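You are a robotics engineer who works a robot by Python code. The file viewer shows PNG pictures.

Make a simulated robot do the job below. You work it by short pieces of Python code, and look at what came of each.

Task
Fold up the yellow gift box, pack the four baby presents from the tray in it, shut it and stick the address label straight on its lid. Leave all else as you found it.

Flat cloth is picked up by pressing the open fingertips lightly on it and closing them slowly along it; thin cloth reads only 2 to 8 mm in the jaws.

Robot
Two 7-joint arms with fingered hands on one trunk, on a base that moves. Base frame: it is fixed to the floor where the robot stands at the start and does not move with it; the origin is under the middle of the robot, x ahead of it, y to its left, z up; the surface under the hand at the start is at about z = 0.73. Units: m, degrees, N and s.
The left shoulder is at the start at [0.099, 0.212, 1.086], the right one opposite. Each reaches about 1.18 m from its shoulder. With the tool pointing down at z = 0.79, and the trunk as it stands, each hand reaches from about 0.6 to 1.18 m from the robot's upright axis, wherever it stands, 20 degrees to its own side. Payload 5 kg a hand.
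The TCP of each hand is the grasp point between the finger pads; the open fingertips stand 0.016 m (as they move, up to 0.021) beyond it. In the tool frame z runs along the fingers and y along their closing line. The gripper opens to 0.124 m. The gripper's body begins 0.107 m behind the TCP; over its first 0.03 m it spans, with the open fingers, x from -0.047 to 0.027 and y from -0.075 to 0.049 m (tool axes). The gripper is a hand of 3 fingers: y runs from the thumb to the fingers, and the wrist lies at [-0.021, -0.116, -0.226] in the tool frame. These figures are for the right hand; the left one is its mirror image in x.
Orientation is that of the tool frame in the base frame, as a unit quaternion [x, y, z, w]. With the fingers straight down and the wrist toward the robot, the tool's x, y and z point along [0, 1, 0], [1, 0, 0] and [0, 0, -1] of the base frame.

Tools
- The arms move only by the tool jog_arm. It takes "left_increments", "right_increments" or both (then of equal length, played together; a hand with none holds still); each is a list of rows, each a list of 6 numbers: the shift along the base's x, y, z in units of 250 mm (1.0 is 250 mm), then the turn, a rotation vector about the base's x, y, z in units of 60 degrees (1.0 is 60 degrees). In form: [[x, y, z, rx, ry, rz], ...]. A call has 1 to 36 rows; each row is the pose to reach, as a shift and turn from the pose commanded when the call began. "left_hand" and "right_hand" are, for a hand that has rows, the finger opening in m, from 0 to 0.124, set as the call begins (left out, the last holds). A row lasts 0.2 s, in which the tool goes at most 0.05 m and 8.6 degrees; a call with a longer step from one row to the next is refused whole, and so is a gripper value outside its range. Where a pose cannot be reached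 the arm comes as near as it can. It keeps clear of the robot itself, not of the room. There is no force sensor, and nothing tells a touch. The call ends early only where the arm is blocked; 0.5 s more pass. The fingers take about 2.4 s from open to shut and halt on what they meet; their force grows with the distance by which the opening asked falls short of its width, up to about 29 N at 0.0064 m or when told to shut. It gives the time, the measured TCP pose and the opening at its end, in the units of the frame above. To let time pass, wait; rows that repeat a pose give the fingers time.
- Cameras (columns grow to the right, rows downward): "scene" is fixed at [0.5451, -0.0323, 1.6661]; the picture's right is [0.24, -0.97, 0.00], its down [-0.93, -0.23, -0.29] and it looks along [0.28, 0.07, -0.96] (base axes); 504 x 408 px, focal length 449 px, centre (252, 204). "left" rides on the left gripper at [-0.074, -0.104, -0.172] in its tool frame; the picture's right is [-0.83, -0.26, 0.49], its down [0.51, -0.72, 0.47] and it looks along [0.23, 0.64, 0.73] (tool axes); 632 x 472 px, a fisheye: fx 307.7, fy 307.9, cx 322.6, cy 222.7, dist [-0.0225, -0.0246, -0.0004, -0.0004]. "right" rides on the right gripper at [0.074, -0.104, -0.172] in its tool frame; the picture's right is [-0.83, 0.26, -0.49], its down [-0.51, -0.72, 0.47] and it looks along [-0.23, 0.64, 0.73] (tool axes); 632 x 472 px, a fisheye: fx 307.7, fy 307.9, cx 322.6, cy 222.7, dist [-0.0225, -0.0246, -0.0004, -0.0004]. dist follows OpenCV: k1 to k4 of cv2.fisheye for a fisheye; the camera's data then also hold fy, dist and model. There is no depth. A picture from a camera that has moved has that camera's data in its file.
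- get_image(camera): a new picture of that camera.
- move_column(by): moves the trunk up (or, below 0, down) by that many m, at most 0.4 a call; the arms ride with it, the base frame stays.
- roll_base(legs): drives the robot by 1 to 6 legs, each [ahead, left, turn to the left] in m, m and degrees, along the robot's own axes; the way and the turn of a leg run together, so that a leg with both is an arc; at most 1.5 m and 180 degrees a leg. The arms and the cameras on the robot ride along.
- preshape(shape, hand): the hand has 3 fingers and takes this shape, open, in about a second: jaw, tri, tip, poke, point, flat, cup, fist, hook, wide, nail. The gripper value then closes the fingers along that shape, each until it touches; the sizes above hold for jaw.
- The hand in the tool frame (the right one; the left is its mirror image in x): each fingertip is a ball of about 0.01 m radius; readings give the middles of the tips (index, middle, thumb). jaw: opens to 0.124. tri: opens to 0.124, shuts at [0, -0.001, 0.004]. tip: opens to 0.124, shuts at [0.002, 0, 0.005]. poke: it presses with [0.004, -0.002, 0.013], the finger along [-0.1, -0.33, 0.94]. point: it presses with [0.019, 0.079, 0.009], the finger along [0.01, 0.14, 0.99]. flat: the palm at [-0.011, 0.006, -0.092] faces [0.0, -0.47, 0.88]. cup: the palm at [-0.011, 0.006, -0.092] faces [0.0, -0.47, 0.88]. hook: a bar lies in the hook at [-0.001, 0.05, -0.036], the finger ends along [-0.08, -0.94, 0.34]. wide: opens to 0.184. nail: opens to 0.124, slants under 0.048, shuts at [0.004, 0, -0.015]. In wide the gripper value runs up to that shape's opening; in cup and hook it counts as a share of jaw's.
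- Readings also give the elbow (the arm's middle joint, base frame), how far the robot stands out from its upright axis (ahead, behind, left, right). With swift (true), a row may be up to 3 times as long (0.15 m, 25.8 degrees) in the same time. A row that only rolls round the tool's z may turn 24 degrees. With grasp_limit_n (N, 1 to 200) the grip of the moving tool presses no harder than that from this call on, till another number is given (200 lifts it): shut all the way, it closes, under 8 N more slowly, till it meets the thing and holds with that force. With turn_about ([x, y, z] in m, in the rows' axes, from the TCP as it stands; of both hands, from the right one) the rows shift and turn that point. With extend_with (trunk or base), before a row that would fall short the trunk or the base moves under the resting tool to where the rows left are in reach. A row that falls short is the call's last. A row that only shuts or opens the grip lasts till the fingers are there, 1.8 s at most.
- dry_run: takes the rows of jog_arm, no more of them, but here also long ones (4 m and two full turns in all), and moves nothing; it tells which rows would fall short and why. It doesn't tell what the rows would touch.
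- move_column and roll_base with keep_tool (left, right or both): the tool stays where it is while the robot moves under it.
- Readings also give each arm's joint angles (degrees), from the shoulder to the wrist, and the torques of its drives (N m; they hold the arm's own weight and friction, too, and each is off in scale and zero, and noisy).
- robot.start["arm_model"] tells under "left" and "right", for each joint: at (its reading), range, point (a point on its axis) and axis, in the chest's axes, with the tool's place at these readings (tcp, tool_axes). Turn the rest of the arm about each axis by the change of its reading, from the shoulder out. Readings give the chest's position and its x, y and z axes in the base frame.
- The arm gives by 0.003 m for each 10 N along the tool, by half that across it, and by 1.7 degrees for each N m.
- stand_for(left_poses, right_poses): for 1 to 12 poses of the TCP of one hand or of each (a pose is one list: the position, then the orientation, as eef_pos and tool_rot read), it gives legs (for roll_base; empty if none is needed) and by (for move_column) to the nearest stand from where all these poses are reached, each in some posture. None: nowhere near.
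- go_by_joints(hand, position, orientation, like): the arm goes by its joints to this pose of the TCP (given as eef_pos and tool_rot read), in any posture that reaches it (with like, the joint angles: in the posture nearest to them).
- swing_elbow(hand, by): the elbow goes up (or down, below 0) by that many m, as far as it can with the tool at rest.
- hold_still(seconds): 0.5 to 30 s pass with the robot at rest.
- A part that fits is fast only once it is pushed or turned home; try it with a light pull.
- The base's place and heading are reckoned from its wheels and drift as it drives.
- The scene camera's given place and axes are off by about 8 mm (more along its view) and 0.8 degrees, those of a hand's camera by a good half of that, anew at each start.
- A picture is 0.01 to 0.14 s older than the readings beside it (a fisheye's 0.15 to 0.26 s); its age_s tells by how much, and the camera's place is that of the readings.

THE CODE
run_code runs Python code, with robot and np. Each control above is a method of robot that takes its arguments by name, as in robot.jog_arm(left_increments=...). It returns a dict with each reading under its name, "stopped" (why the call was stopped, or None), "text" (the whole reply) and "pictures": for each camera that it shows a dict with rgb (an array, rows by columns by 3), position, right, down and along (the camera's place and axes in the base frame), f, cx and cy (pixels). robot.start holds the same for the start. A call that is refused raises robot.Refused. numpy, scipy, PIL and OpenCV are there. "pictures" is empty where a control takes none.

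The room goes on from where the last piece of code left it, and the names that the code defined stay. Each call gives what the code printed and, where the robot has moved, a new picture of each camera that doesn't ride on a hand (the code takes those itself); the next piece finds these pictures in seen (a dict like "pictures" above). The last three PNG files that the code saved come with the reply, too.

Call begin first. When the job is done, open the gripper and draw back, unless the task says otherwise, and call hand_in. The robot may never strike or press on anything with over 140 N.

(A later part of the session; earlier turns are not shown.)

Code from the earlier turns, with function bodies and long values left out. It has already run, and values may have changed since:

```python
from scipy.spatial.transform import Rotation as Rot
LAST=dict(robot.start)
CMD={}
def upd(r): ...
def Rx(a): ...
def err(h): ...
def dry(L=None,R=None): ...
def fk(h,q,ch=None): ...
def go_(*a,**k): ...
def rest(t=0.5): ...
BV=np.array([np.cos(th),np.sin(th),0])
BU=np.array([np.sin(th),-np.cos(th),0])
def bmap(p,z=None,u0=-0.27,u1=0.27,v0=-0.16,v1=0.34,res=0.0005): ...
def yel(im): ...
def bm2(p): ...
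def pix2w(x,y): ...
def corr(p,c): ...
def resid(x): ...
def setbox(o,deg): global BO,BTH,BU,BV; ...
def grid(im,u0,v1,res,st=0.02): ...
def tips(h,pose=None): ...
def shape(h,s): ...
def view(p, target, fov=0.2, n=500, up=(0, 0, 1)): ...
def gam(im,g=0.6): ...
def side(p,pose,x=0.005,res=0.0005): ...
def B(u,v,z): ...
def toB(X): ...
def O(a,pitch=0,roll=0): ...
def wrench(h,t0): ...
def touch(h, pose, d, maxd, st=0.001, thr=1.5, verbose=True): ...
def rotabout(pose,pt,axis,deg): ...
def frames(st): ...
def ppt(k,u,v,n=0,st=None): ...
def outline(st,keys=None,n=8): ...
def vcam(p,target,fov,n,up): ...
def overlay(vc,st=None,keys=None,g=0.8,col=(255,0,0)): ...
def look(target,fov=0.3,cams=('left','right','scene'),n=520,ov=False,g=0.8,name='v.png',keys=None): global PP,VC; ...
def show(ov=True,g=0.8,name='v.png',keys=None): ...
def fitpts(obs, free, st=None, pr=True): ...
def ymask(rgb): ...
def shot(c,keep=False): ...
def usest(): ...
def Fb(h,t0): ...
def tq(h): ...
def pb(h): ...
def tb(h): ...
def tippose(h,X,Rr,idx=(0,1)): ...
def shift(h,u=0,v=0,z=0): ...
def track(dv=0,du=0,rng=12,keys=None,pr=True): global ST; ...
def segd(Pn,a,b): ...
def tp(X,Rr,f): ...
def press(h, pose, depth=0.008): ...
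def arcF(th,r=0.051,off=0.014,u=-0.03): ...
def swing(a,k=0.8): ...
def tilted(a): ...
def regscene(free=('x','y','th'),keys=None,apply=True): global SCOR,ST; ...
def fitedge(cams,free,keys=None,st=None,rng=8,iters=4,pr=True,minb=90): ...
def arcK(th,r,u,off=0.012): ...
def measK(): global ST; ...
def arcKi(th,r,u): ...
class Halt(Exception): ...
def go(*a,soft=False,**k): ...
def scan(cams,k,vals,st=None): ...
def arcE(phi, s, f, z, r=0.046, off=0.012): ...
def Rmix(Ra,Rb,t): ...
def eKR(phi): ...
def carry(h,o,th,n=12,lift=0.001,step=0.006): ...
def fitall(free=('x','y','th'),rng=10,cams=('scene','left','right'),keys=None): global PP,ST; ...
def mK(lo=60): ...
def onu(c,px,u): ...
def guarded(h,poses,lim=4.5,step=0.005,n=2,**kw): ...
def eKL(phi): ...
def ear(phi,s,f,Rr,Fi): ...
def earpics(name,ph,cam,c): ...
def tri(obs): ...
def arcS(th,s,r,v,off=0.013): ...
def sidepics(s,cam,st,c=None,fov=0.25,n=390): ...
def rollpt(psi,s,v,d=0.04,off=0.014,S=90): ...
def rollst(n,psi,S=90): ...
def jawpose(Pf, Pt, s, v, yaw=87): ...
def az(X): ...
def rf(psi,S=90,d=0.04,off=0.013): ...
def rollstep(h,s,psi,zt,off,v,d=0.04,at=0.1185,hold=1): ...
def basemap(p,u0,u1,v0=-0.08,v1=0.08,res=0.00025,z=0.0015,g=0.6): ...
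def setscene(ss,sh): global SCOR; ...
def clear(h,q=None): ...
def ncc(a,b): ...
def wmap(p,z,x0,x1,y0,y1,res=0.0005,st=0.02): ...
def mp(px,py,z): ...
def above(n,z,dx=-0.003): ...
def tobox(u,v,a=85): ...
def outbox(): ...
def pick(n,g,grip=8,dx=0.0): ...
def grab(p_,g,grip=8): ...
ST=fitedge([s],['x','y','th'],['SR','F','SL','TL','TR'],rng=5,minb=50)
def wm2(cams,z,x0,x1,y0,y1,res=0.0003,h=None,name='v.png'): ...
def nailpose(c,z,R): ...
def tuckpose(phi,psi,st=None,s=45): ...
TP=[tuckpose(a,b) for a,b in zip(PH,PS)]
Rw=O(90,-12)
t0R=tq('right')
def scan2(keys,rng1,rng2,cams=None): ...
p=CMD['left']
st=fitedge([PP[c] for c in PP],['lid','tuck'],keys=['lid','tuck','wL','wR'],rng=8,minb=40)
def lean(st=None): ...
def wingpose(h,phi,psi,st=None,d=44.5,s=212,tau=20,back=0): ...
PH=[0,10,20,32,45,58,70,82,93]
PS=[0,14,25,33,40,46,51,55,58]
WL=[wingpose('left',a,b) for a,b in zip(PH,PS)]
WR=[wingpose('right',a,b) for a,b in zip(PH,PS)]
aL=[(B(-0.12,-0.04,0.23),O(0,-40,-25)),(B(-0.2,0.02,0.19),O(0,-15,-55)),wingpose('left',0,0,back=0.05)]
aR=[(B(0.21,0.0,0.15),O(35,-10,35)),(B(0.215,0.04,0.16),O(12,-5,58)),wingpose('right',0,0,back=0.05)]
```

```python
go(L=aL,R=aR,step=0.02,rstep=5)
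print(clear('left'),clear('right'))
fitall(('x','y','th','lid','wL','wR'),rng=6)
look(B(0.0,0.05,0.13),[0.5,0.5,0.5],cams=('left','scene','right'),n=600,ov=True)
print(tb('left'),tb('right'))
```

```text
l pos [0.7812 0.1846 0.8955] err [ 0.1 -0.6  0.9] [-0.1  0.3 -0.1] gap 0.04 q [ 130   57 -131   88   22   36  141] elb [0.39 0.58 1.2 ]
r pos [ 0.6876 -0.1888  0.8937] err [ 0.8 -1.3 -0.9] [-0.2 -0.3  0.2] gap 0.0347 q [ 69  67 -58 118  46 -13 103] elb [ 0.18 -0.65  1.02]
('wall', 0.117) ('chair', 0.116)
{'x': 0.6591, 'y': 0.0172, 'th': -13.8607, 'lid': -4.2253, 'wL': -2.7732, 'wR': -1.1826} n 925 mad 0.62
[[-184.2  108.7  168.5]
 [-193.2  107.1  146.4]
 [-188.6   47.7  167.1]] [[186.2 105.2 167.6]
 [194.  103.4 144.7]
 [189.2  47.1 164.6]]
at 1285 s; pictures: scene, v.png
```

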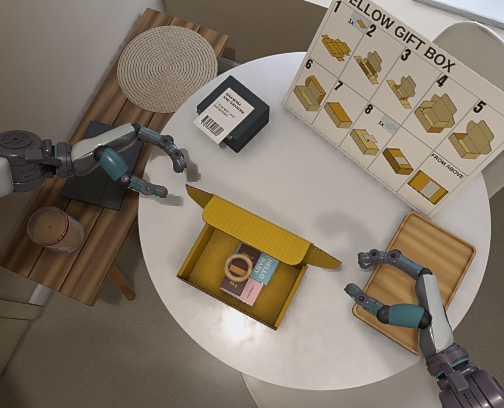

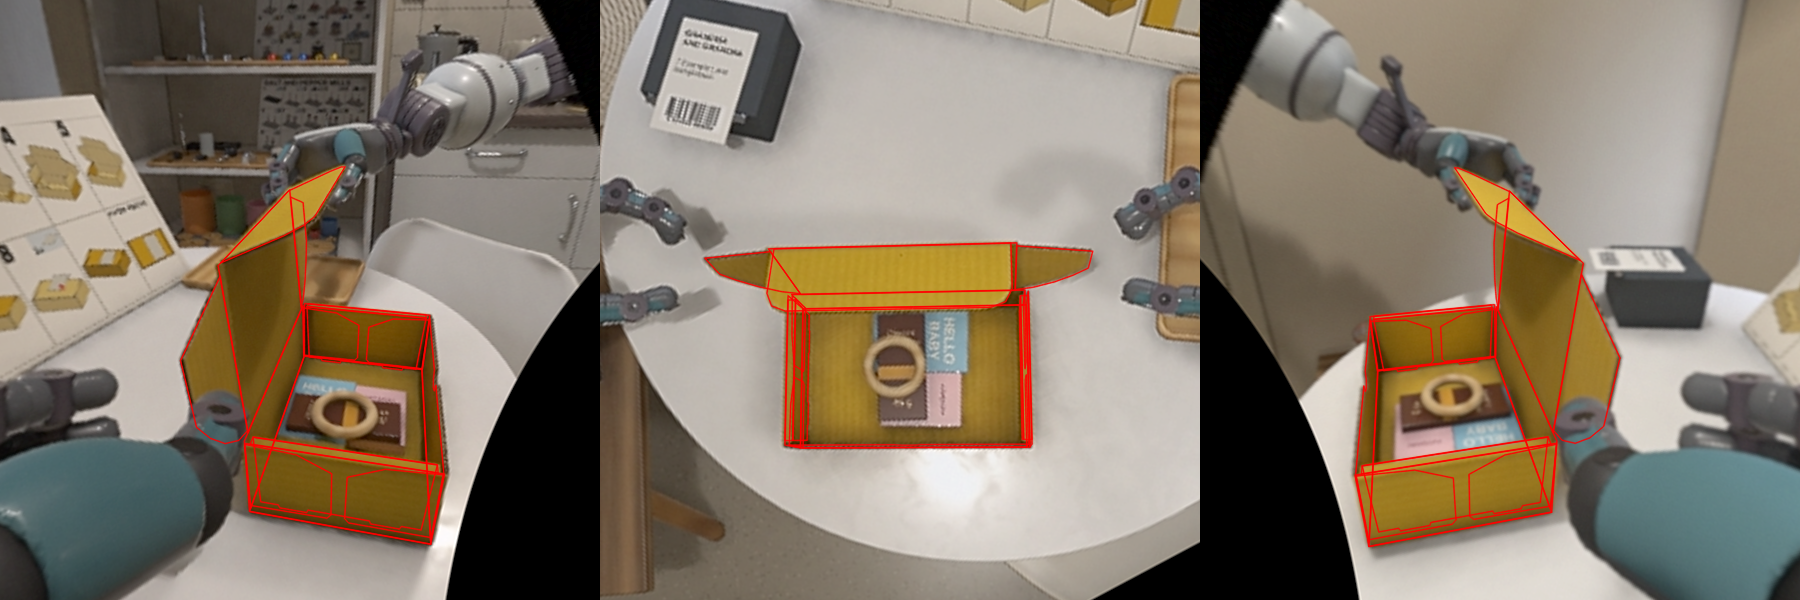

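```python
WL=[wingpose('left',a-2,b-2,s=215) for a,b in zip(PH,PS)]; WR=[wingpose('right',a-2,b-2,s=215) for a,b in zip(PH,PS)]
go(L=WL[0],R=WR[0],step=0.01,quiet=True)
go(L=WL[0],R=WR[0],lh=0.0,rh=0.0,grasp_limit_n=18,hold=8)
for i in range(1,5):
    go(L=WL[i],R=WR[i],step=0.004,rstep=3,quiet=True); print(PH[i],err('left')[0].round(1),err('right')[0].round(1))
ST.update(wL=35,wR=35)
look(B(0.0,0.05,0.13),[0.5,0.5,0.5],cams=('left','scene','right'),n=600,ov=True)
```

```text
l pos [0.7686 0.1392 0.8788] err [-0.3 -0.4 -1.5] [ 0.  -0.  -0.1] gap 0.0 q [ 128   55 -129   90   23   33  139] elb [0.4  0.56 1.19]
r pos [ 0.7001 -0.1431  0.8796] err [ 0.8 -0.8 -0.7] [ 0.2 -0.2 -0.3] gap 0.0 q [ 70  61 -58 116  45 -16 101] elb [ 0.22 -0.63  0.99]
10 [ 1.  -0.3  0.7] [ 0.2 -0.7 -0.9]
NEAR left ('handle', 0.039)
20 [0.4 1.5 1.1] [ 0.5 -2.2 -1.3]
NEAR left ('handle', 0.026)
32 [ 0.9  2.8 -1.2] [-0.6 -3.2 -1. ]
NEAR left ('handle', 0.032)
NEAR right ('chair', 0.03)
45 [2.4 3.8 1.7] [ 1.3 -2.4  0.1]
at 1295 s; pictures: scene, v.png
```

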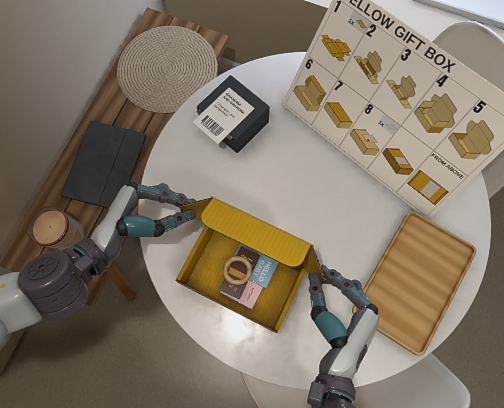

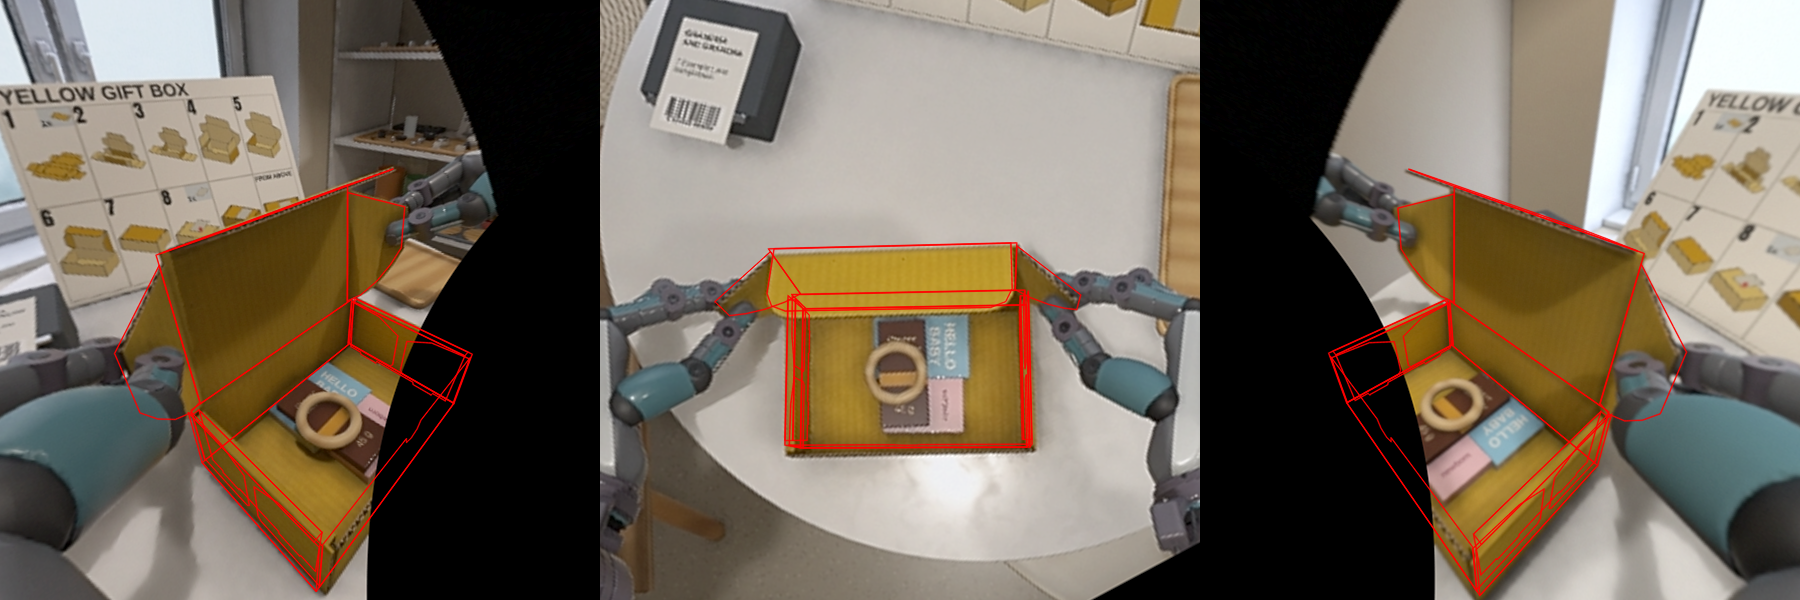

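```python
print(LAST['left_elbow'],LAST['right_elbow'],LAST['left_joint angles'],LAST['right_joint angles'])
upd(robot.swing_elbow(hand='right',by=0.10)); print(LAST['right_elbow'],clear('right'),err('right'))
upd(robot.swing_elbow(hand='left',by=-0.10)); print(LAST['left_elbow'],clear('left'),err('left'))
```

```text
[0.2592, 0.6238, 1.0064] [0.1615, -0.4796, 0.7923] [68.8, 65.7, -57.6, 121.2, 10.3, -30.6, 139.0] [43.7, 35.3, -35.2, 133.3, -12.2, -69.0, 129.0]
[0.2295, -0.5573, 0.8903] ('chair', 0.059) (array([ 0.2919, -3.4968, -0.1909]), array([ 0.0776, -0.268 , -0.3395]))
[0.2193, 0.585, 0.9113] ('wall', 0.081) (array([1.0666, 2.2577, 0.8091]), array([-0.0621, -0.0739,  0.2149]))
at 1299 s; pictures: scene
```

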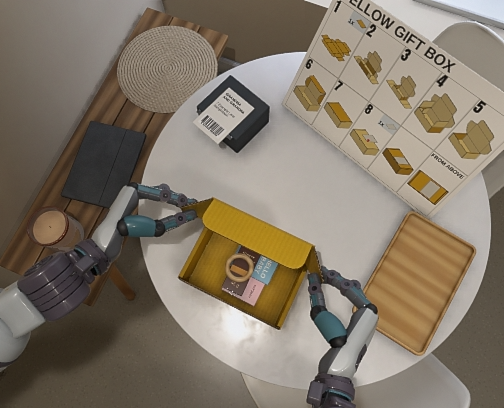

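```python
upd(robot.swing_elbow(hand='right',by=0.08)); print(LAST['right_elbow'],clear('right'))
for i in range(5,7):
    go(L=WL[i],R=WR[i],step=0.004,rstep=3,quiet=True); print(PH[i],err('left')[0].round(1),err('right')[0].round(1),clear('left'),clear('right'),LAST['right_elbow'])
ST.update(wL=66,wR=66)
look(B(0.0,0.05,0.13),[0.5,0.5,0.5],cams=('left','scene','right'),n=600,ov=True)
```

```text
[0.2787, -0.5845, 0.9678] ('chair', 0.084)
58 [0.9 3.1 0.7] [ 0.3 -2.4 -0.3] ('wall', 0.114) ('chair', 0.069) [0.2865, -0.5523, 0.9249]
70 [1.1 2.8 1.1] [-0.  -3.9  0.2] ('wall', 0.149) ('chair', 0.052) [0.2842, -0.519, 0.8838]
at 1302 s; pictures: scene, v.png
```

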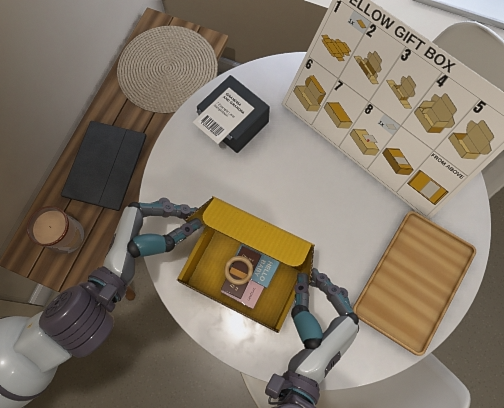

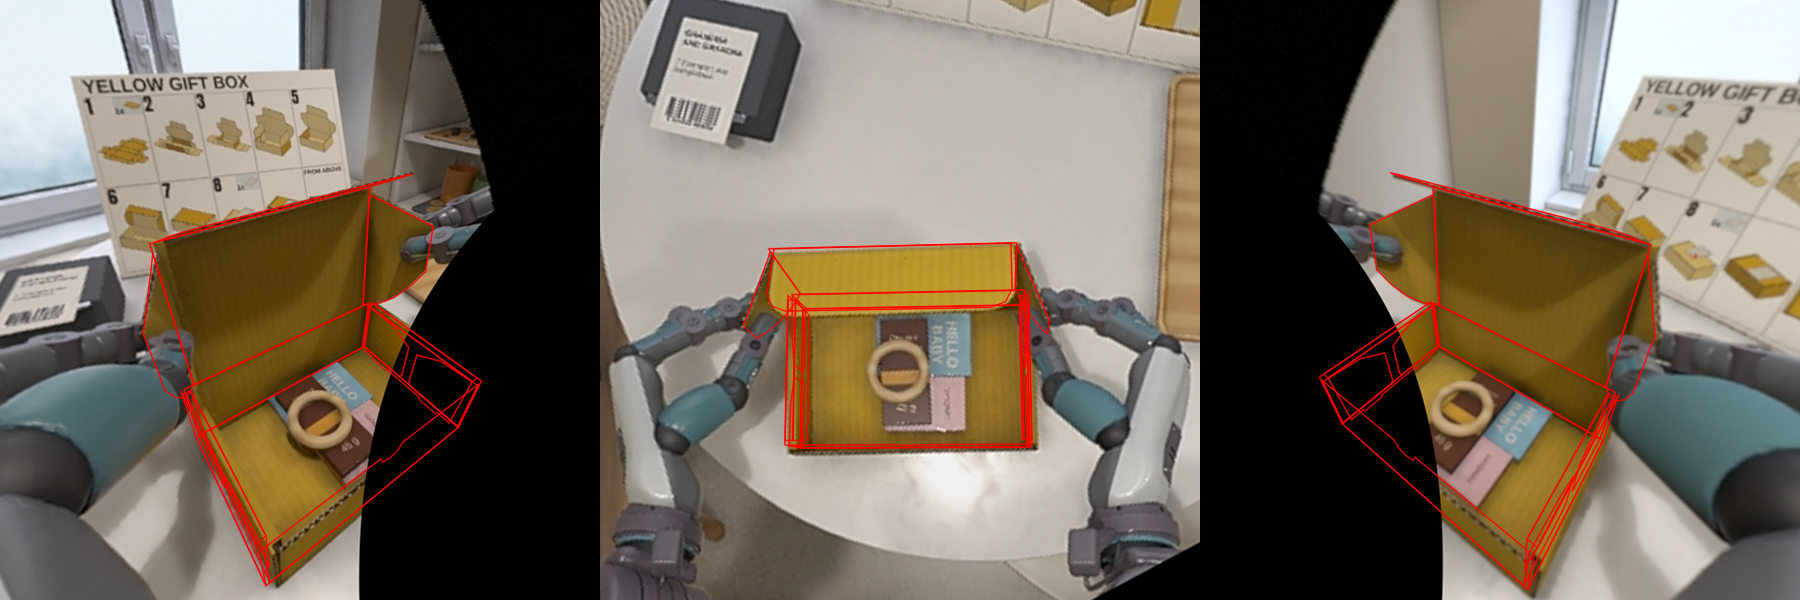

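```python
upd(robot.swing_elbow(hand='right',by=0.10)); print(LAST['right_elbow'],clear('right'))
for a,b in [(80,55),(91,60),(102,65),(110,69)]:
    go(L=wingpose('left',a,b,s=215),R=wingpose('right',a,b,s=215),step=0.004,rstep=3,quiet=True); print(a,err('left')[0].round(1),err('right')[0].round(1),clear('left'),clear('right'),LAST['right_elbow'])
    if clear('right')[1]<0.035: break
ST.update(wL=100,wR=100)
look(B(0.0,0.05,0.13),[0.5,0.5,0.5],cams=('left','scene','right'),n=600,ov=True)
```

```text
[0.3542, -0.5406, 0.9819] ('chair', 0.09)
80 [0.8 4.1 1. ] [-0.  -4.3  0.5] ('table', 0.174) ('chair', 0.074) [0.3607, -0.5064, 0.9413]
91 [1.2 5.  1.7] [-1.1 -3.9  0.6] ('table', 0.176) ('chair', 0.047) [0.3574, -0.4689, 0.9011]
NEAR right ('chair', 0.022)
102 [0.5 7.5 2.4] [-0.9 -5.7  1.1] ('table', 0.177) ('chair', 0.022) [0.3548, -0.4338, 0.8716]
at 1307 s; pictures: scene, v.png
```

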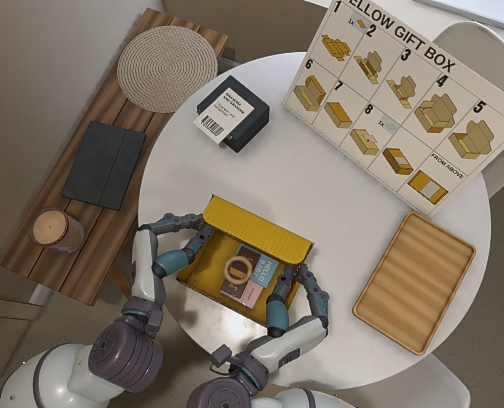

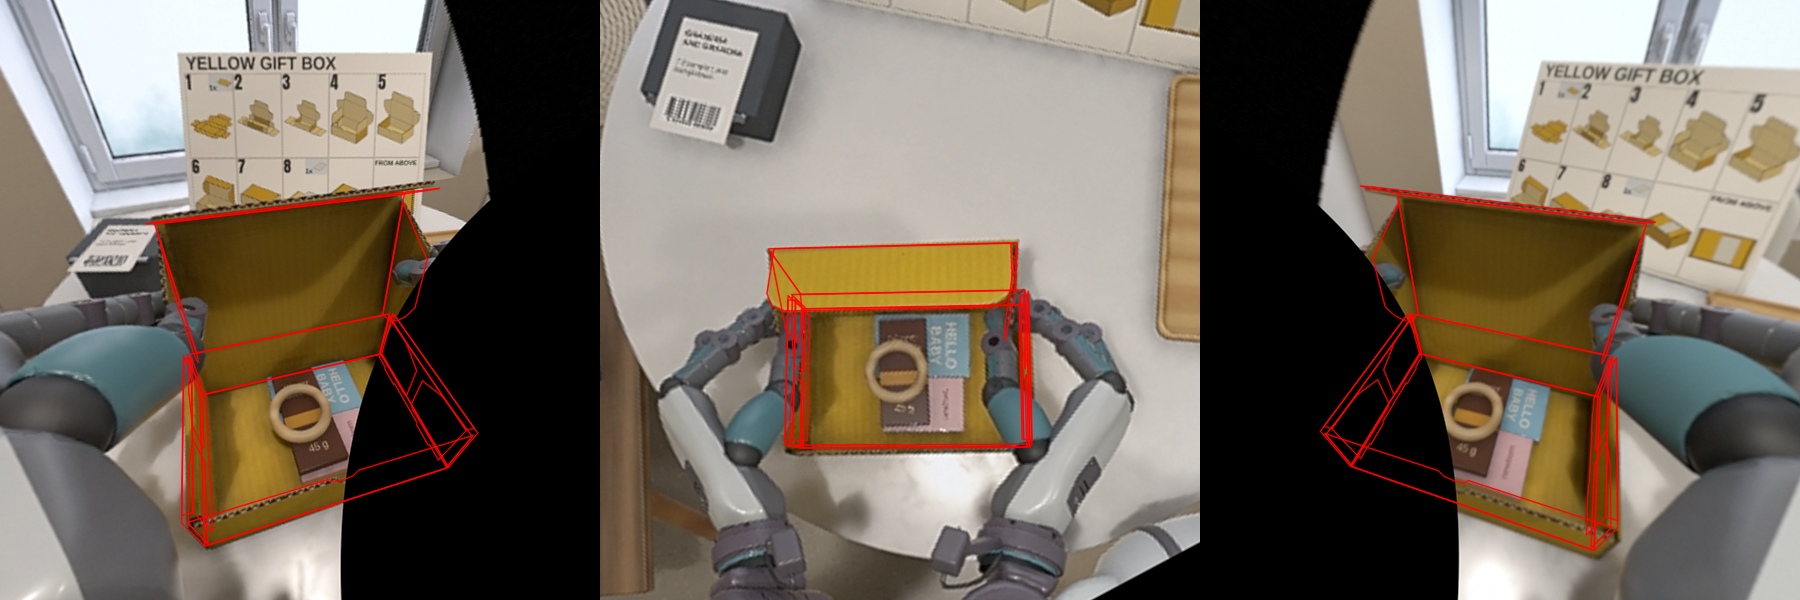

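```python
upd(robot.swing_elbow(hand='right',by=0.08)); print(LAST['right_elbow'],clear('right'))
print(tb('left'),tb('right'))
go(L=CMD['left'],R=CMD['right'],lh=0.016,rh=0.016,hold=3,quiet=True)
print(tb('left'),tb('right'),err('left')[0].round(1),err('right')[0].round(1))
go(L=shift('left',u=0.012),R=shift('right',u=-0.012),step=0.003,quiet=True)
print(tb('left'),tb('right'),err('left')[0].round(1),err('right')[0].round(1),clear('right'))
look(B(0.0,0.05,0.13),[0.5,0.5,0.5],cams=('left','scene','right'),n=600,ov=True)
```

```text
[0.3588, -0.4348, 0.8725] ('chair', 0.023)
[[-101.4   36.7  157.4]
 [-104.8   27.8  140.1]
 [ -83.8   26.1  155.4]] [[100.5  39.6 156.9]
 [102.7  29.9 139.7]
 [ 81.4  27.3 153.5]]
NEAR right ('chair', 0.023)
[[-102.1   42.8  159.3]
 [-106.    34.4  137.8]
 [ -71.7   22.3  154.6]] [[101.8  44.5 157.1]
 [106.6  34.9 136.1]
 [ 71.6  24.6 152.4]] [ 0.2  0.8 -0.1] [ 0.8 -1.  -1.8]
NEAR right ('chair', 0.004)
[[-91.   42.7 161.8]
 [-92.9  33.6 140.3]
 [-58.6  21.6 157. ]] [[ 92.6  44.8 159. ]
 [ 95.2  34.1 136.8]
 [ 60.2  23.9 153.1]] [-0.8 -0.1  2.3] [-0.  -1.4 -1.1] ('chair', 0.004)
at 1311 s; pictures: scene, v.png
```

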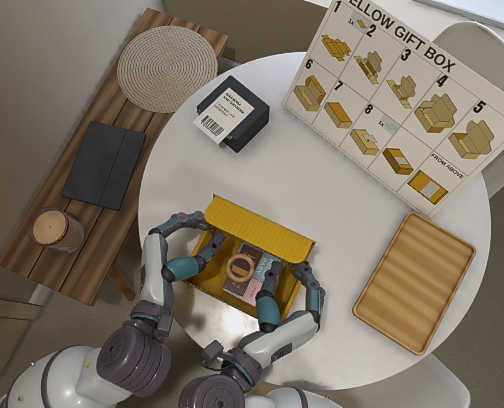

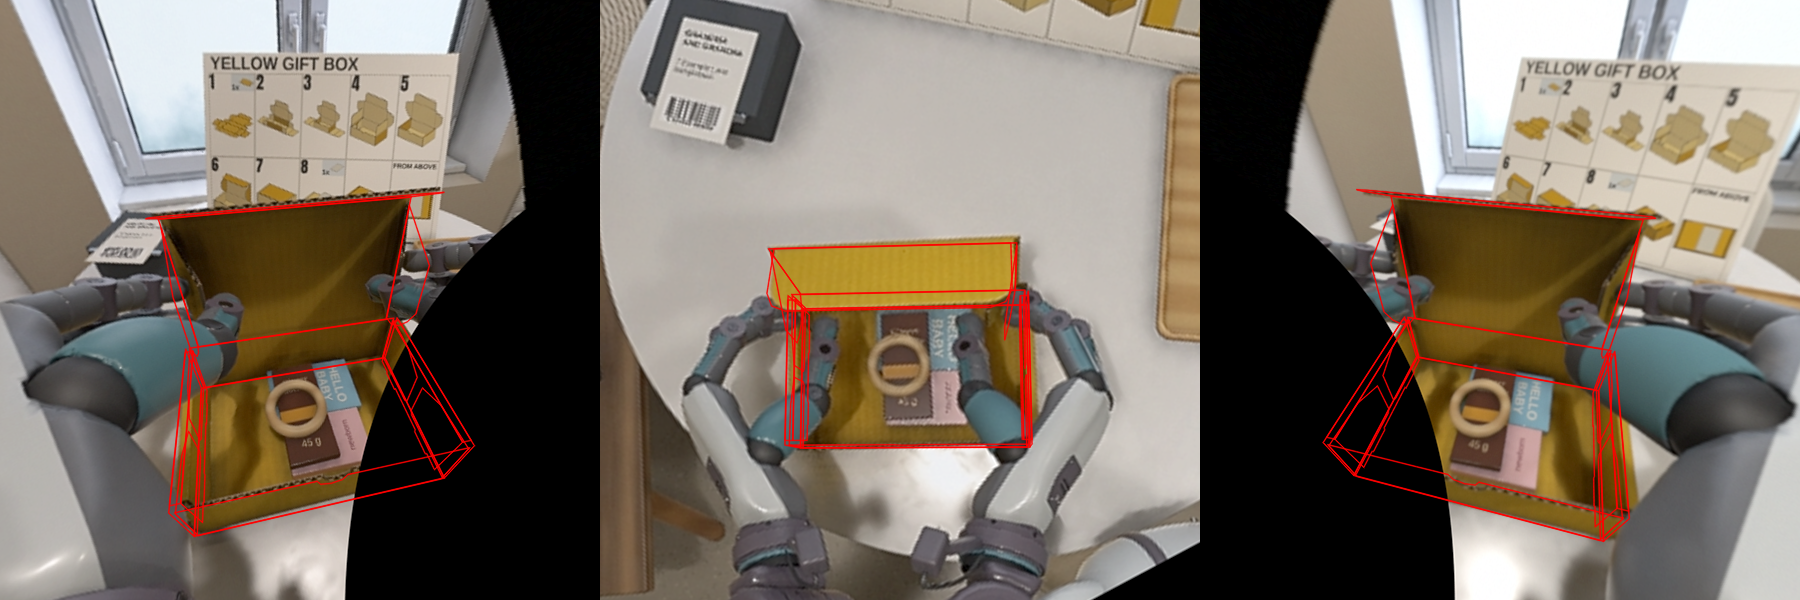

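```python
go(L=shift('left',u=-0.012),R=shift('right',u=0.012),step=0.004,quiet=True)
for a,b in [(88,58),(72,48)]:
    go(L=wingpose('left',a,b,s=215),R=wingpose('right',a,b,s=215),lh=0.03,rh=0.03,step=0.005,rstep=3,quiet=True); print(a,err('left')[0].round(1),err('right')[0].round(1),clear('left'),clear('right'),LAST['right_elbow'])
upd(robot.swing_elbow(hand='right',by=0.08)); print(LAST['right_elbow'],clear('right'))
def backoff(h,d,up=0):
    p=CMD[h]; return (p[0]+p[1].apply([0,0,-d])+[0,0,up],p[1])
go(L=backoff('left',0.05,0.01),R=backoff('right',0.05,0.01),step=0.01); print(clear('left'),clear('right'))
ST.update(wL=68,wR=68)
fitall(('x','y','th','lid','wL','wR','tuck'),rng=8)
look(B(0.0,0.05,0.13),[0.5,0.5,0.5],cams=('left','scene','right'),n=600,ov=True)
```

```text
NEAR right ('chair', -0.005)
NEAR right ('chair', 0.01)
88 [-0.6 -0.4  0.5] [ 0.9 -0.3 -1.1] ('table', 0.175) ('chair', 0.01) [0.2739, -0.4383, 0.8118]
NEAR right ('chair', 0.034)
72 [-0.   0.   0.3] [ 0.3 -0.5 -0.1] ('wall', 0.148) ('chair', 0.034) [0.2491, -0.4947, 0.8345]
[0.301, -0.5277, 0.9073] ('chair', 0.062)
l pos [0.6909 0.1577 0.9147] err [ 0.  -0.5 -0.1] [ 0.  -0.2 -0.1] gap 0.0308 q [ 40  54 -21 132  14 -49 121] elb [0.18 0.58 0.89]
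r pos [ 0.6223 -0.1231  0.9141] err [ 0.6 -0.6 -0.7] [-0.1 -0.2 -0. ] gap 0.0299 q [ 63  44 -61 140 -17 -93 150] elb [ 0.25 -0.53  0.88]
('wall', 0.096) ('chair', 0.079)
{'x': 0.6614, 'y': 0.0128, 'th': -12.7216, 'lid': -5.0675, 'wL': 76.3109, 'wR': 79.5144, 'tuck': 70.6641} n 688 mad 0.62
at 1318 s; pictures: scene, v.png
```

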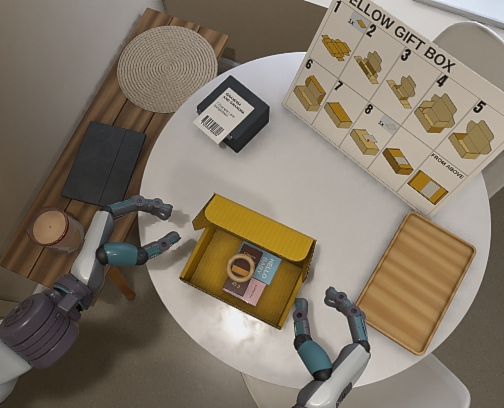

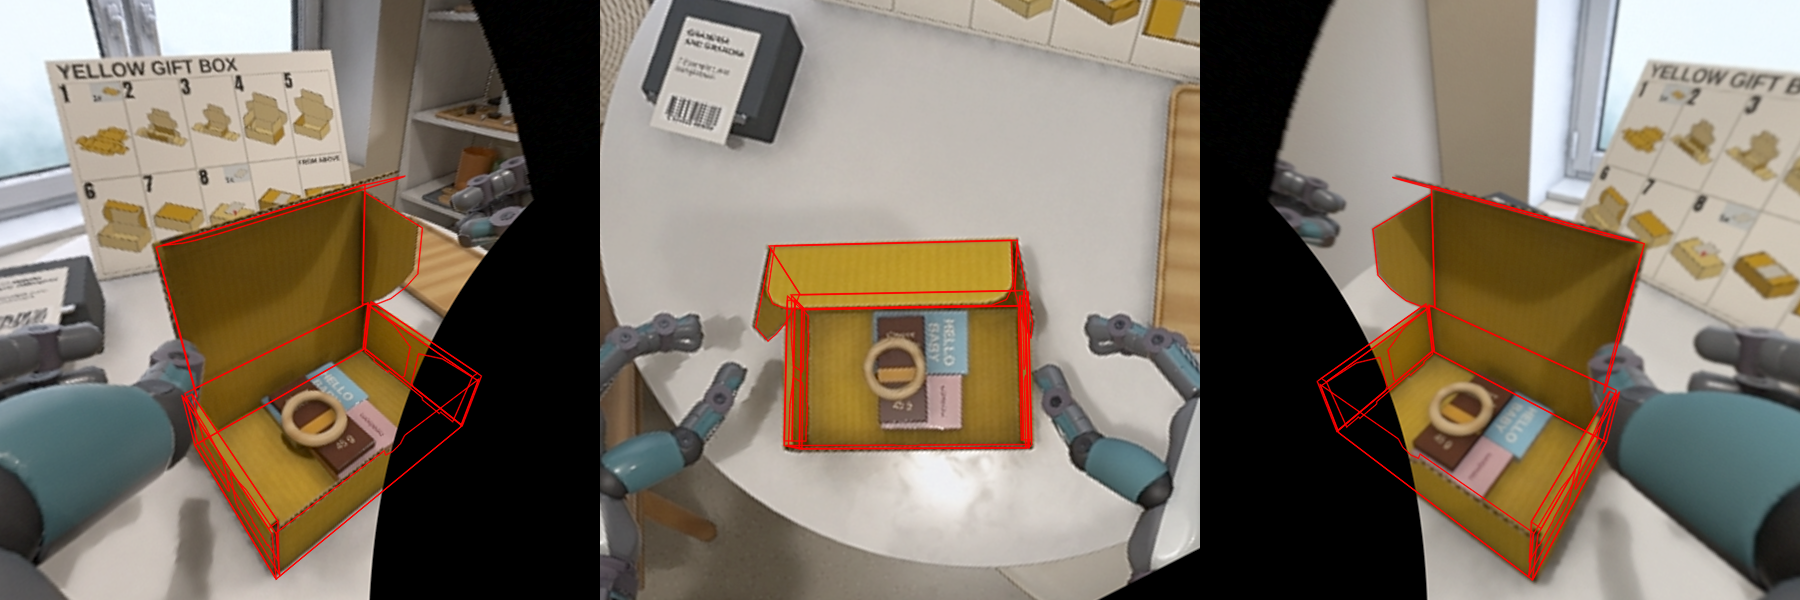

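```python
def tipsT(h,g):
    sg=-1 if h=='left' else 1
    return np.array([sg*0.0085,g/2+0.0098,0.005]),np.array([0,-g/2-0.0108,0.0038])
def pose2(h,T,I,g,zp=(0,0,-1)):
    It,Tt=tipsT(h,g); a=(It-Tt)/np.linalg.norm(It-Tt); b=(I-T)/np.linalg.norm(I-T)
    Rr=Rot.align_vectors([b,np.array(zp,float)],[a,[0,0,1.]],weights=[np.inf,1])[0]
    return (T-Rr.apply(Tt),Rr)
def lidst(al,st=None):
    st=dict(st or ST); st['lid']=180-al-st['K']; return st
def closepose(h,al,uT=101.5,nT=30,s=92,nI=-11,uI=53,zt=0):
    sg=-1 if h=='left' else 1; st=lidst(al)
    T=ppt('lid',sg*uT,135+s,nT,st); I=ppt('lid',sg*uI,135+s,nI,st)
    g=np.sqrt(((I-T)**2).sum()-0.0085**2)-0.0206
    return pose2(h,T,I,g,-np.array([0,0,1.])+zt*BV),g
al0=180-ST['K']-ST['lid']; print(al0)
for h in ('left','right'):
    pa,ga=closepose(h,al0,uT=122,nT=32,nI=-21,uI=56); pc_,gc=closepose(h,al0); print(ga,gc,toB(pa[0]),toB(pc_[0]))
def up(p,z): return (p[0]+[0,0,z],p[1])
ALS=[90,80,70,60,50,42,35]
pL=[(B(-0.19,-0.02,0.24),O(10,-5,-40)),(B(-0.15,0.03,0.28),O(-20,0,-15)),up(closepose('left',al0,uT=122,nT=32,nI=-21,uI=56)[0],0.10)]
pR=[(B(0.19,-0.02,0.24),O(-10,-5,40)),(B(0.15,0.03,0.28),O(20,0,15)),up(closepose('right',al0,uT=122,nT=32,nI=-21,uI=56)[0],0.10)]
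print(dry(L=pL+[closepose('left',a)[0] for a in ALS],R=pR+[closepose('right',a)[0] for a in ALS]))
```

```text
96.06747887067759
0.06361846590861173 0.04233647591023825 [-0.0914  0.076   0.1657] [-0.0799  0.0718  0.1662]
0.06361846590861175 0.04233647591023821 [0.0914 0.076  0.1657] [0.0799 0.0718 0.1662]
right hand would fall short: row 1 (row 1: joint 4 at its end (1 is at the shoulder); short by 0.044 m and 28.0 degrees; another posture of the arm reaches the last pose; with extend_with the robot looks for a place from which the rows are in reach)
left fingertips at the last pose, as now bent (base frame): [[0.671, 0.07, 0.857], [0.694, 0.077, 0.856], [0.662, 0.113, 0.831]]
right fingertips at the last pose, as now bent (base frame): [[0.645, -0.042, 0.857], [0.663, -0.06, 0.855], [0.62, -0.078, 0.83]]
at 1318 s; pictures: scene
```

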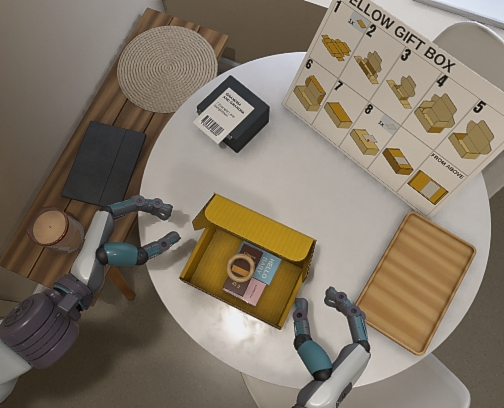

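```python
pL=[(B(-0.20,0.02,0.20),O(15,-5,-55)),(B(-0.17,0.06,0.27),O(-20,0,-20)),up(closepose('left',al0,uT=122,nT=32,nI=-21,uI=56)[0],0.10)]
pR=[(B(0.20,0.03,0.19),O(-15,-5,60)),(B(0.18,0.08,0.26),O(22,0,25)),up(closepose('right',al0,uT=122,nT=32,nI=-21,uI=56)[0],0.10)]
d=dry(L=pL+[closepose('left',a)[0] for a in ALS],R=pR+[closepose('right',a)[0] for a in ALS]); print(d)
if 'every row' in d:
    for a,b in zip(pL,pR):
        go(L=a,R=b,step=0.02,rstep=5,lh=0.064,rh=0.064); print(clear('left'),clear('right'))
    print(tb('left'),tb('right'))
    look(B(0.0,0.05,0.18),[0.5,0.5,0.5],cams=('left','scene','right'),n=600,ov=True)
```

```text
every row is in reach
left fingertips at the last pose, as now bent (base frame): [[0.671, 0.07, 0.857], [0.694, 0.077, 0.856], [0.662, 0.113, 0.831]]
right fingertips at the last pose, as now bent (base frame): [[0.645, -0.042, 0.857], [0.663, -0.06, 0.855], [0.62, -0.078, 0.83]]
l pos [0.725  0.2047 0.9288] err [ 0.1  1.2 -1.2] [ 0.3 -0.1  0.1] gap 0.0623 q [ 73  73 -53 114  83 -20  53] elb [0.23 0.65 1.07]
r pos [ 0.6477 -0.189   0.9193] err [ 1.1 -0.1 -0.7] [ 0.  -0.3  0. ] gap 0.0639 q [ 70  70 -60 133   4 -39 136] elb [ 0.17 -0.66  1.04]
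NEAR left ('handle', 0.02)
('handle', 0.02) ('chair', 0.15)
l pos [0.757  0.1651 1.0005] err [-0.3 -0.3  0.5] [-0.1  0.   0.1] gap 0.0623 q [ 97  56 -55 101  90 -67  17] elb [0.38 0.57 1.08]
r pos [ 0.701  -0.1796  0.9893] err [ 1.2  0.8 -0.7] [0.2 0.  0. ] gap 0.0639 q [109  61 -75 116  76 -54  52] elb [ 0.3  -0.63  1.13]
('handle', 0.08) ('board', 0.276)
l pos [0.7559 0.0847 0.9952] err [ 0.3 -0.6 -0.5] [-0.1  0.1 -0.1] gap 0.0623 q [105  45 -61 102  83 -74  -4] elb [0.45 0.51 1.09]
r pos [ 0.7159 -0.0941  0.9959] err [ 0.6 -1.   0.2] [-0.2  0.1  0.1] gap 0.0639 q [119  44 -82 111  73 -68  33] elb [ 0.41 -0.54  1.17]
('handle', 0.163) ('chair', 0.315)
[[ -55.5   99.4  257.1]
 [ -72.6  117.2  258.2]
 [-121.4   46.1  264.4]] [[ 57.3  99.2 258.9]
 [ 73.4 117.4 258.6]
 [122.7  46.9 264. ]]
at 1324 s; pictures: scene, v.png
```

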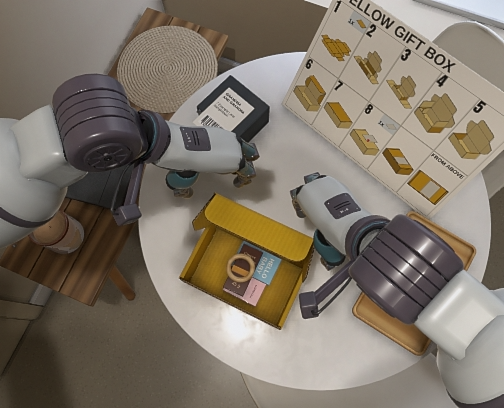

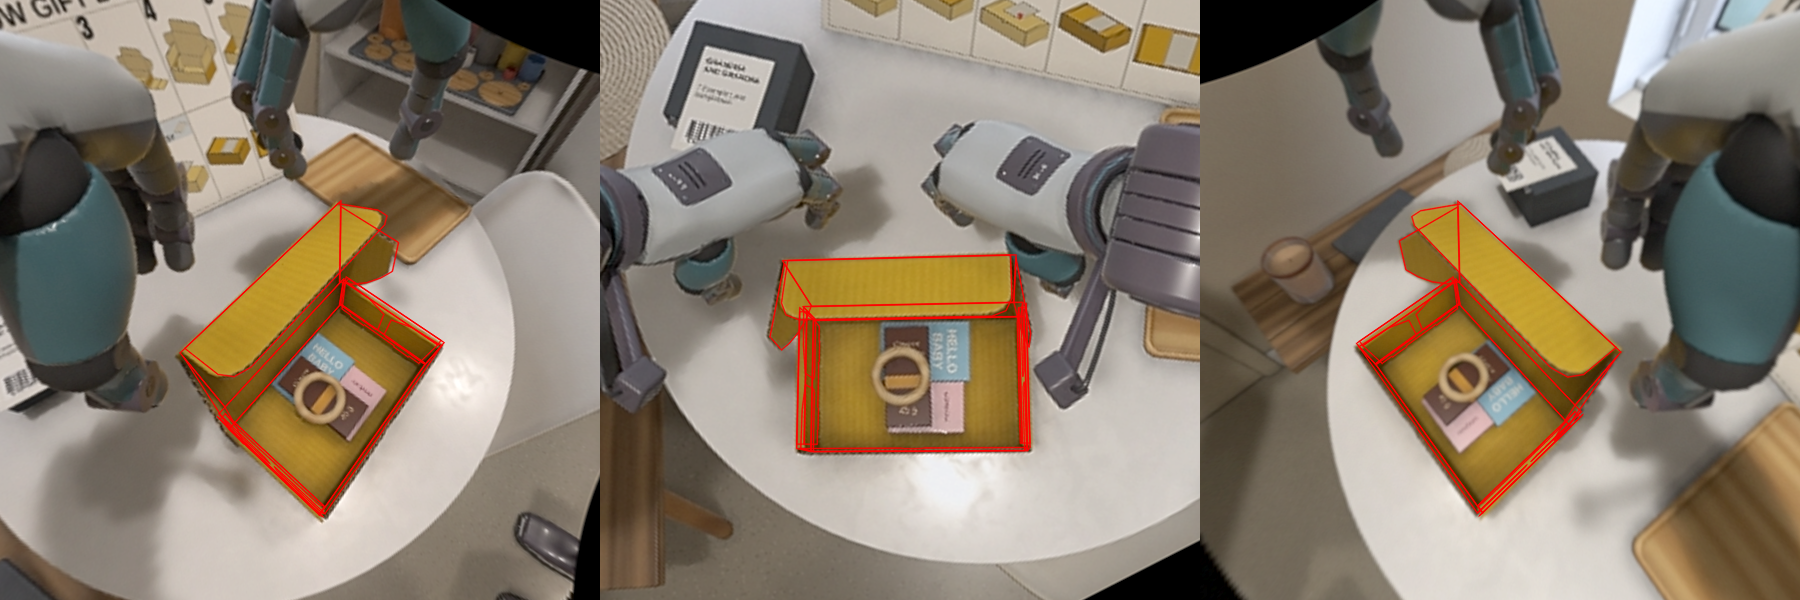

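```python
aL=closepose('left',al0,uT=125,nT=32,nI=-21,uI=59)[0]; aR=closepose('right',al0,uT=123,nT=32,nI=-21,uI=57)[0]
go(L=[up(aL,0.07),up(aL,0.03)],R=[up(aR,0.07),up(aR,0.03)],step=0.012)
go(L=aL,R=aR,step=0.006)
look(B(0.0,0.05,0.15),[0.5,0.5,0.5],cams=('left','scene','right'),n=600,ov=True)
```

```text
l pos [0.7558 0.0877 0.9252] err [-0.5 -0.5 -0.5] [-0.1  0.1  0. ] gap 0.0623 q [ 99  46 -62 102  80 -70  -5] elb [0.43 0.51 1.06]
r pos [ 0.7164 -0.0946  0.9248] err [ 1.3 -0.5 -0.9] [-0.3  0.   0.2] gap 0.0639 q [114  45 -84 111  67 -64  34] elb [ 0.41 -0.54  1.14]
l pos [0.756  0.0876 0.8956] err [-0.3 -0.6 -0.1] [-0.1  0.1  0. ] gap 0.0623 q [ 98  46 -64 101  79 -67  -6] elb [0.43 0.52 1.05]
r pos [ 0.7158 -0.0935  0.8954] err [ 0.7  0.6 -0.3] [-0.3  0.   0.2] gap 0.0639 q [113  45 -86 111  65 -62  34] elb [ 0.41 -0.54  1.13]
at 1328 s; pictures: scene, v.png
```

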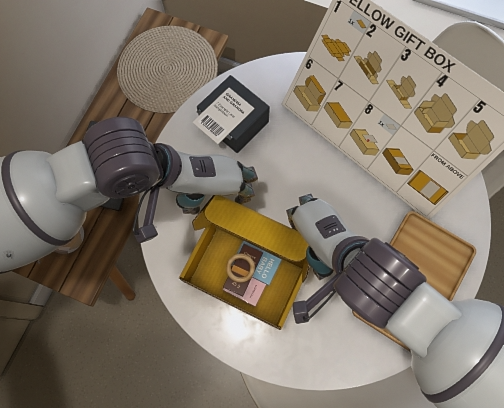

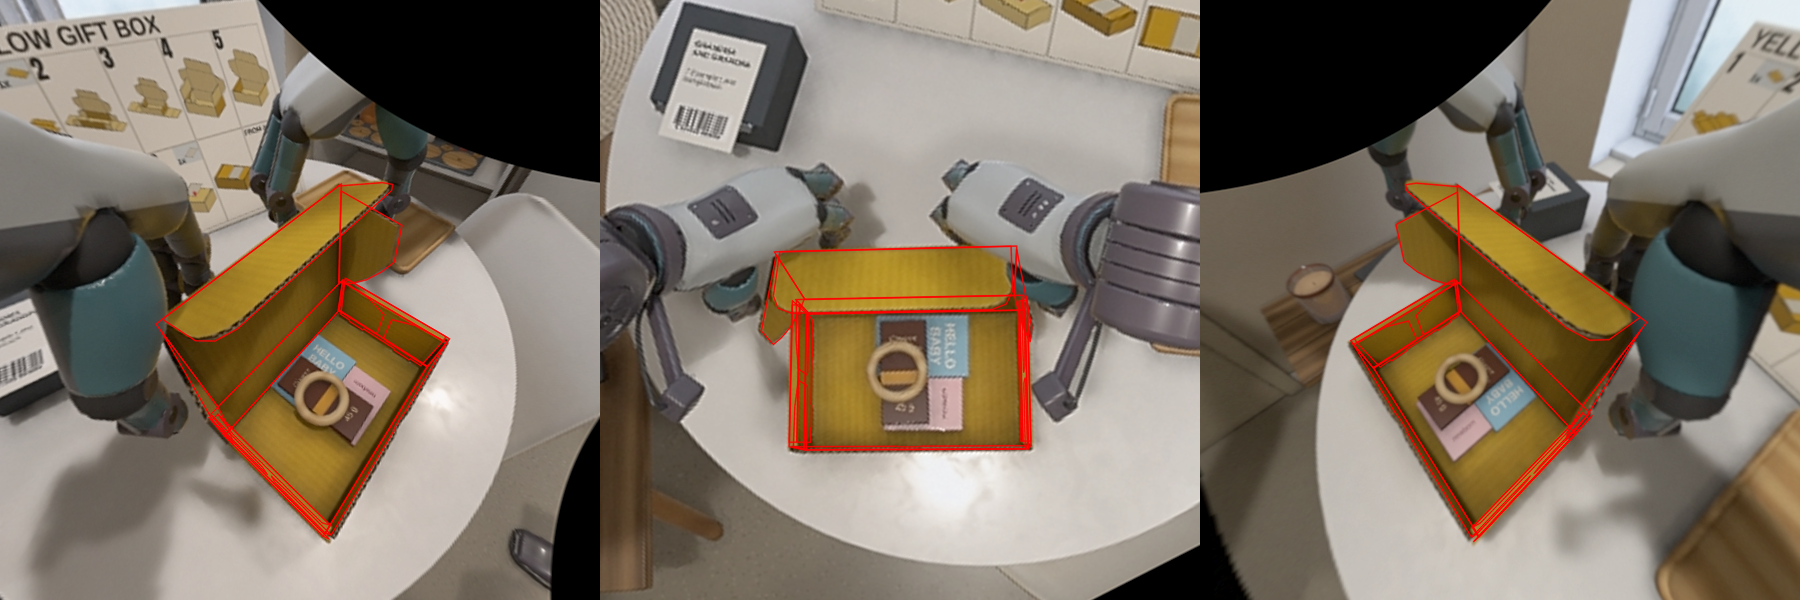

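```python
go(L=CMD['left'],R=CMD['right'],lh=0.0425,rh=0.0425,grasp_limit_n=25,hold=4,quiet=True)
go(L=closepose('left',al0)[0],R=closepose('right',al0)[0],step=0.004,rstep=2)
print(tb('left'),tb('right'))
for a in (88,80):
    go(L=closepose('left',a,s=91.5)[0],R=closepose('right',a,s=91.5)[0],step=0.004,rstep=2,quiet=True); print(a,err('left')[0].round(1),err('right')[0].round(1))
ST.update(lidst(80)); ST.update(wL=95,wR=95)
look(B(0.0,0.05,0.12),[0.5,0.5,0.5],cams=('left','scene','right'),n=600,ov=True)
```

```text
l pos [0.7495 0.0738 0.8955] err [ 0.5 -1.1 -0.7] [ 0.1 -0.1 -0.2] gap 0.0445 q [ 98  46 -64 104  75 -67   1] elb [0.43 0.51 1.05]
r pos [ 0.7143 -0.0818  0.8958] err [ 0.4 -0.9 -0.4] [-0.1 -0.1  0.5] gap 0.0434 q [113  43 -86 112  62 -64  40] elb [ 0.41 -0.53  1.12]
[[ -52.1   89.6  158.9]
 [ -69.8  105.7  158.9]
 [-101.5   48.9  164.1]] [[ 53.8  89.7 158.7]
 [ 70.6 105.4 159.5]
 [103.5  49.1 164.2]]
88 [ 1.5  0.7 -0.4] [ 1.4 -0.8 -0.4]
80 [-0.4  0.9  0.2] [-0.6 -0.7 -0.1]
at 1334 s; pictures: scene, v.png
```

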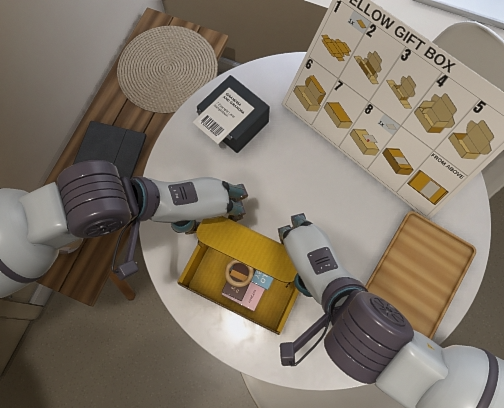

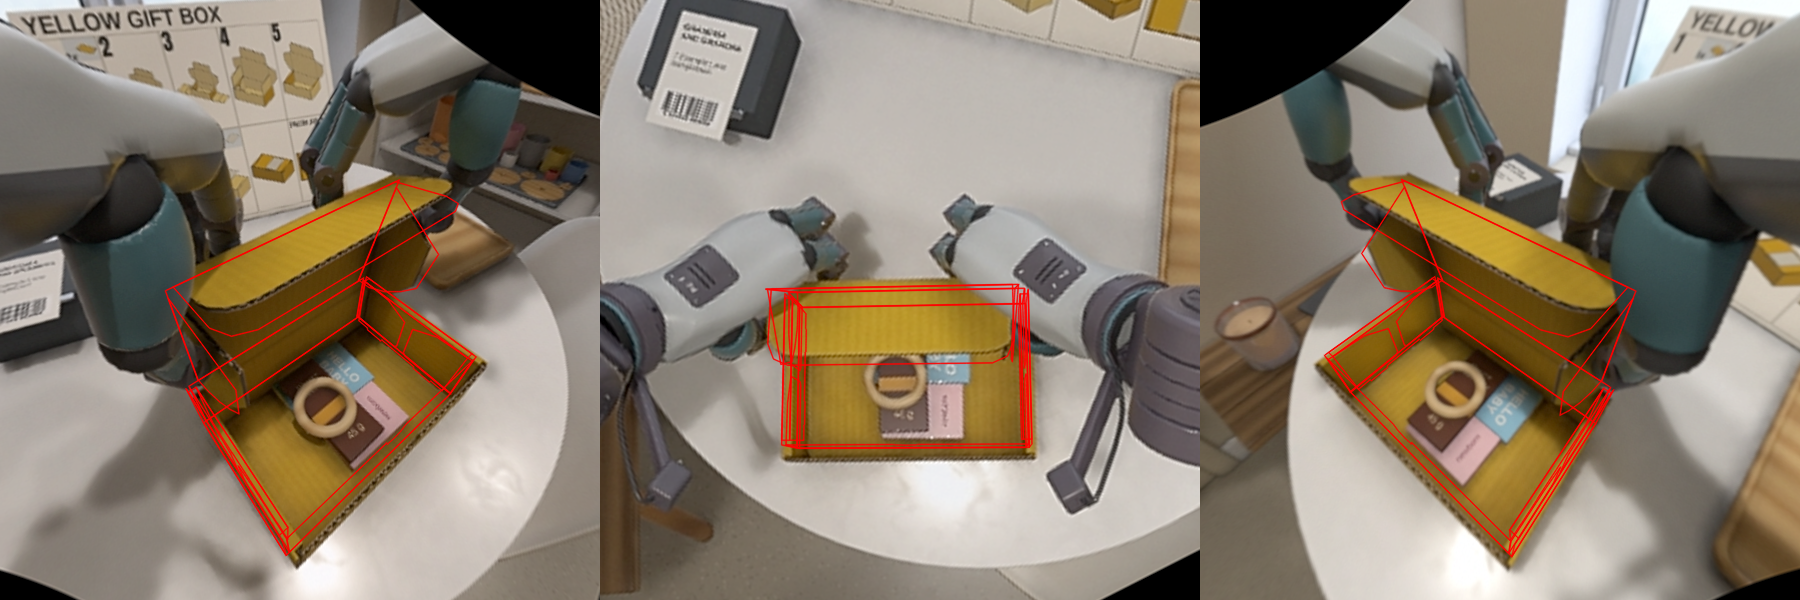

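```python
st=dict(ST); st.update(lid=5,wL=103,wR=103); st['x']-=0.008; st['y']+=0.002
st=fitedge([PP[c] for c in PP],['x','y','th','lid','wL','wR','rx'],st=st,rng=7,iters=6,minb=40)
ST.update(st); usest(); show(True); print(tb('left'),tb('right'))
def tolid(X,st=None):
    A,o=frames(st or ST)['lid']; r=(np.atleast_2d(X)-o)@A*1000; r[:,1]-=135; return r.round(1)
print(tolid(tips('left')),tolid(tips('right')))
```

```text
{'x': 0.652, 'y': 0.013, 'th': -12.3671, 'lid': 3.2906, 'wL': 103.2986, 'wR': 105.5927, 'rx': 0.6328} n 650 mad 0.64
[[ -55.3   72.3  161.4]
 [ -72.8   88.5  160.7]
 [-104.3   31.2  153.4]] [[ 52.4  71.9 160.7]
 [ 69.4  87.5 160.9]
 [ 99.9  30.5 154.8]]
[[ -55.3   91.    -9.5]
 [ -72.8   89.5  -25.6]
 [-104.3   85.1   31.9]] [[ 52.4  90.3  -9.1]
 [ 69.4  89.7 -24.6]
 [ 99.9  86.5  32.5]]
at 1334 s; pictures: v.png
```

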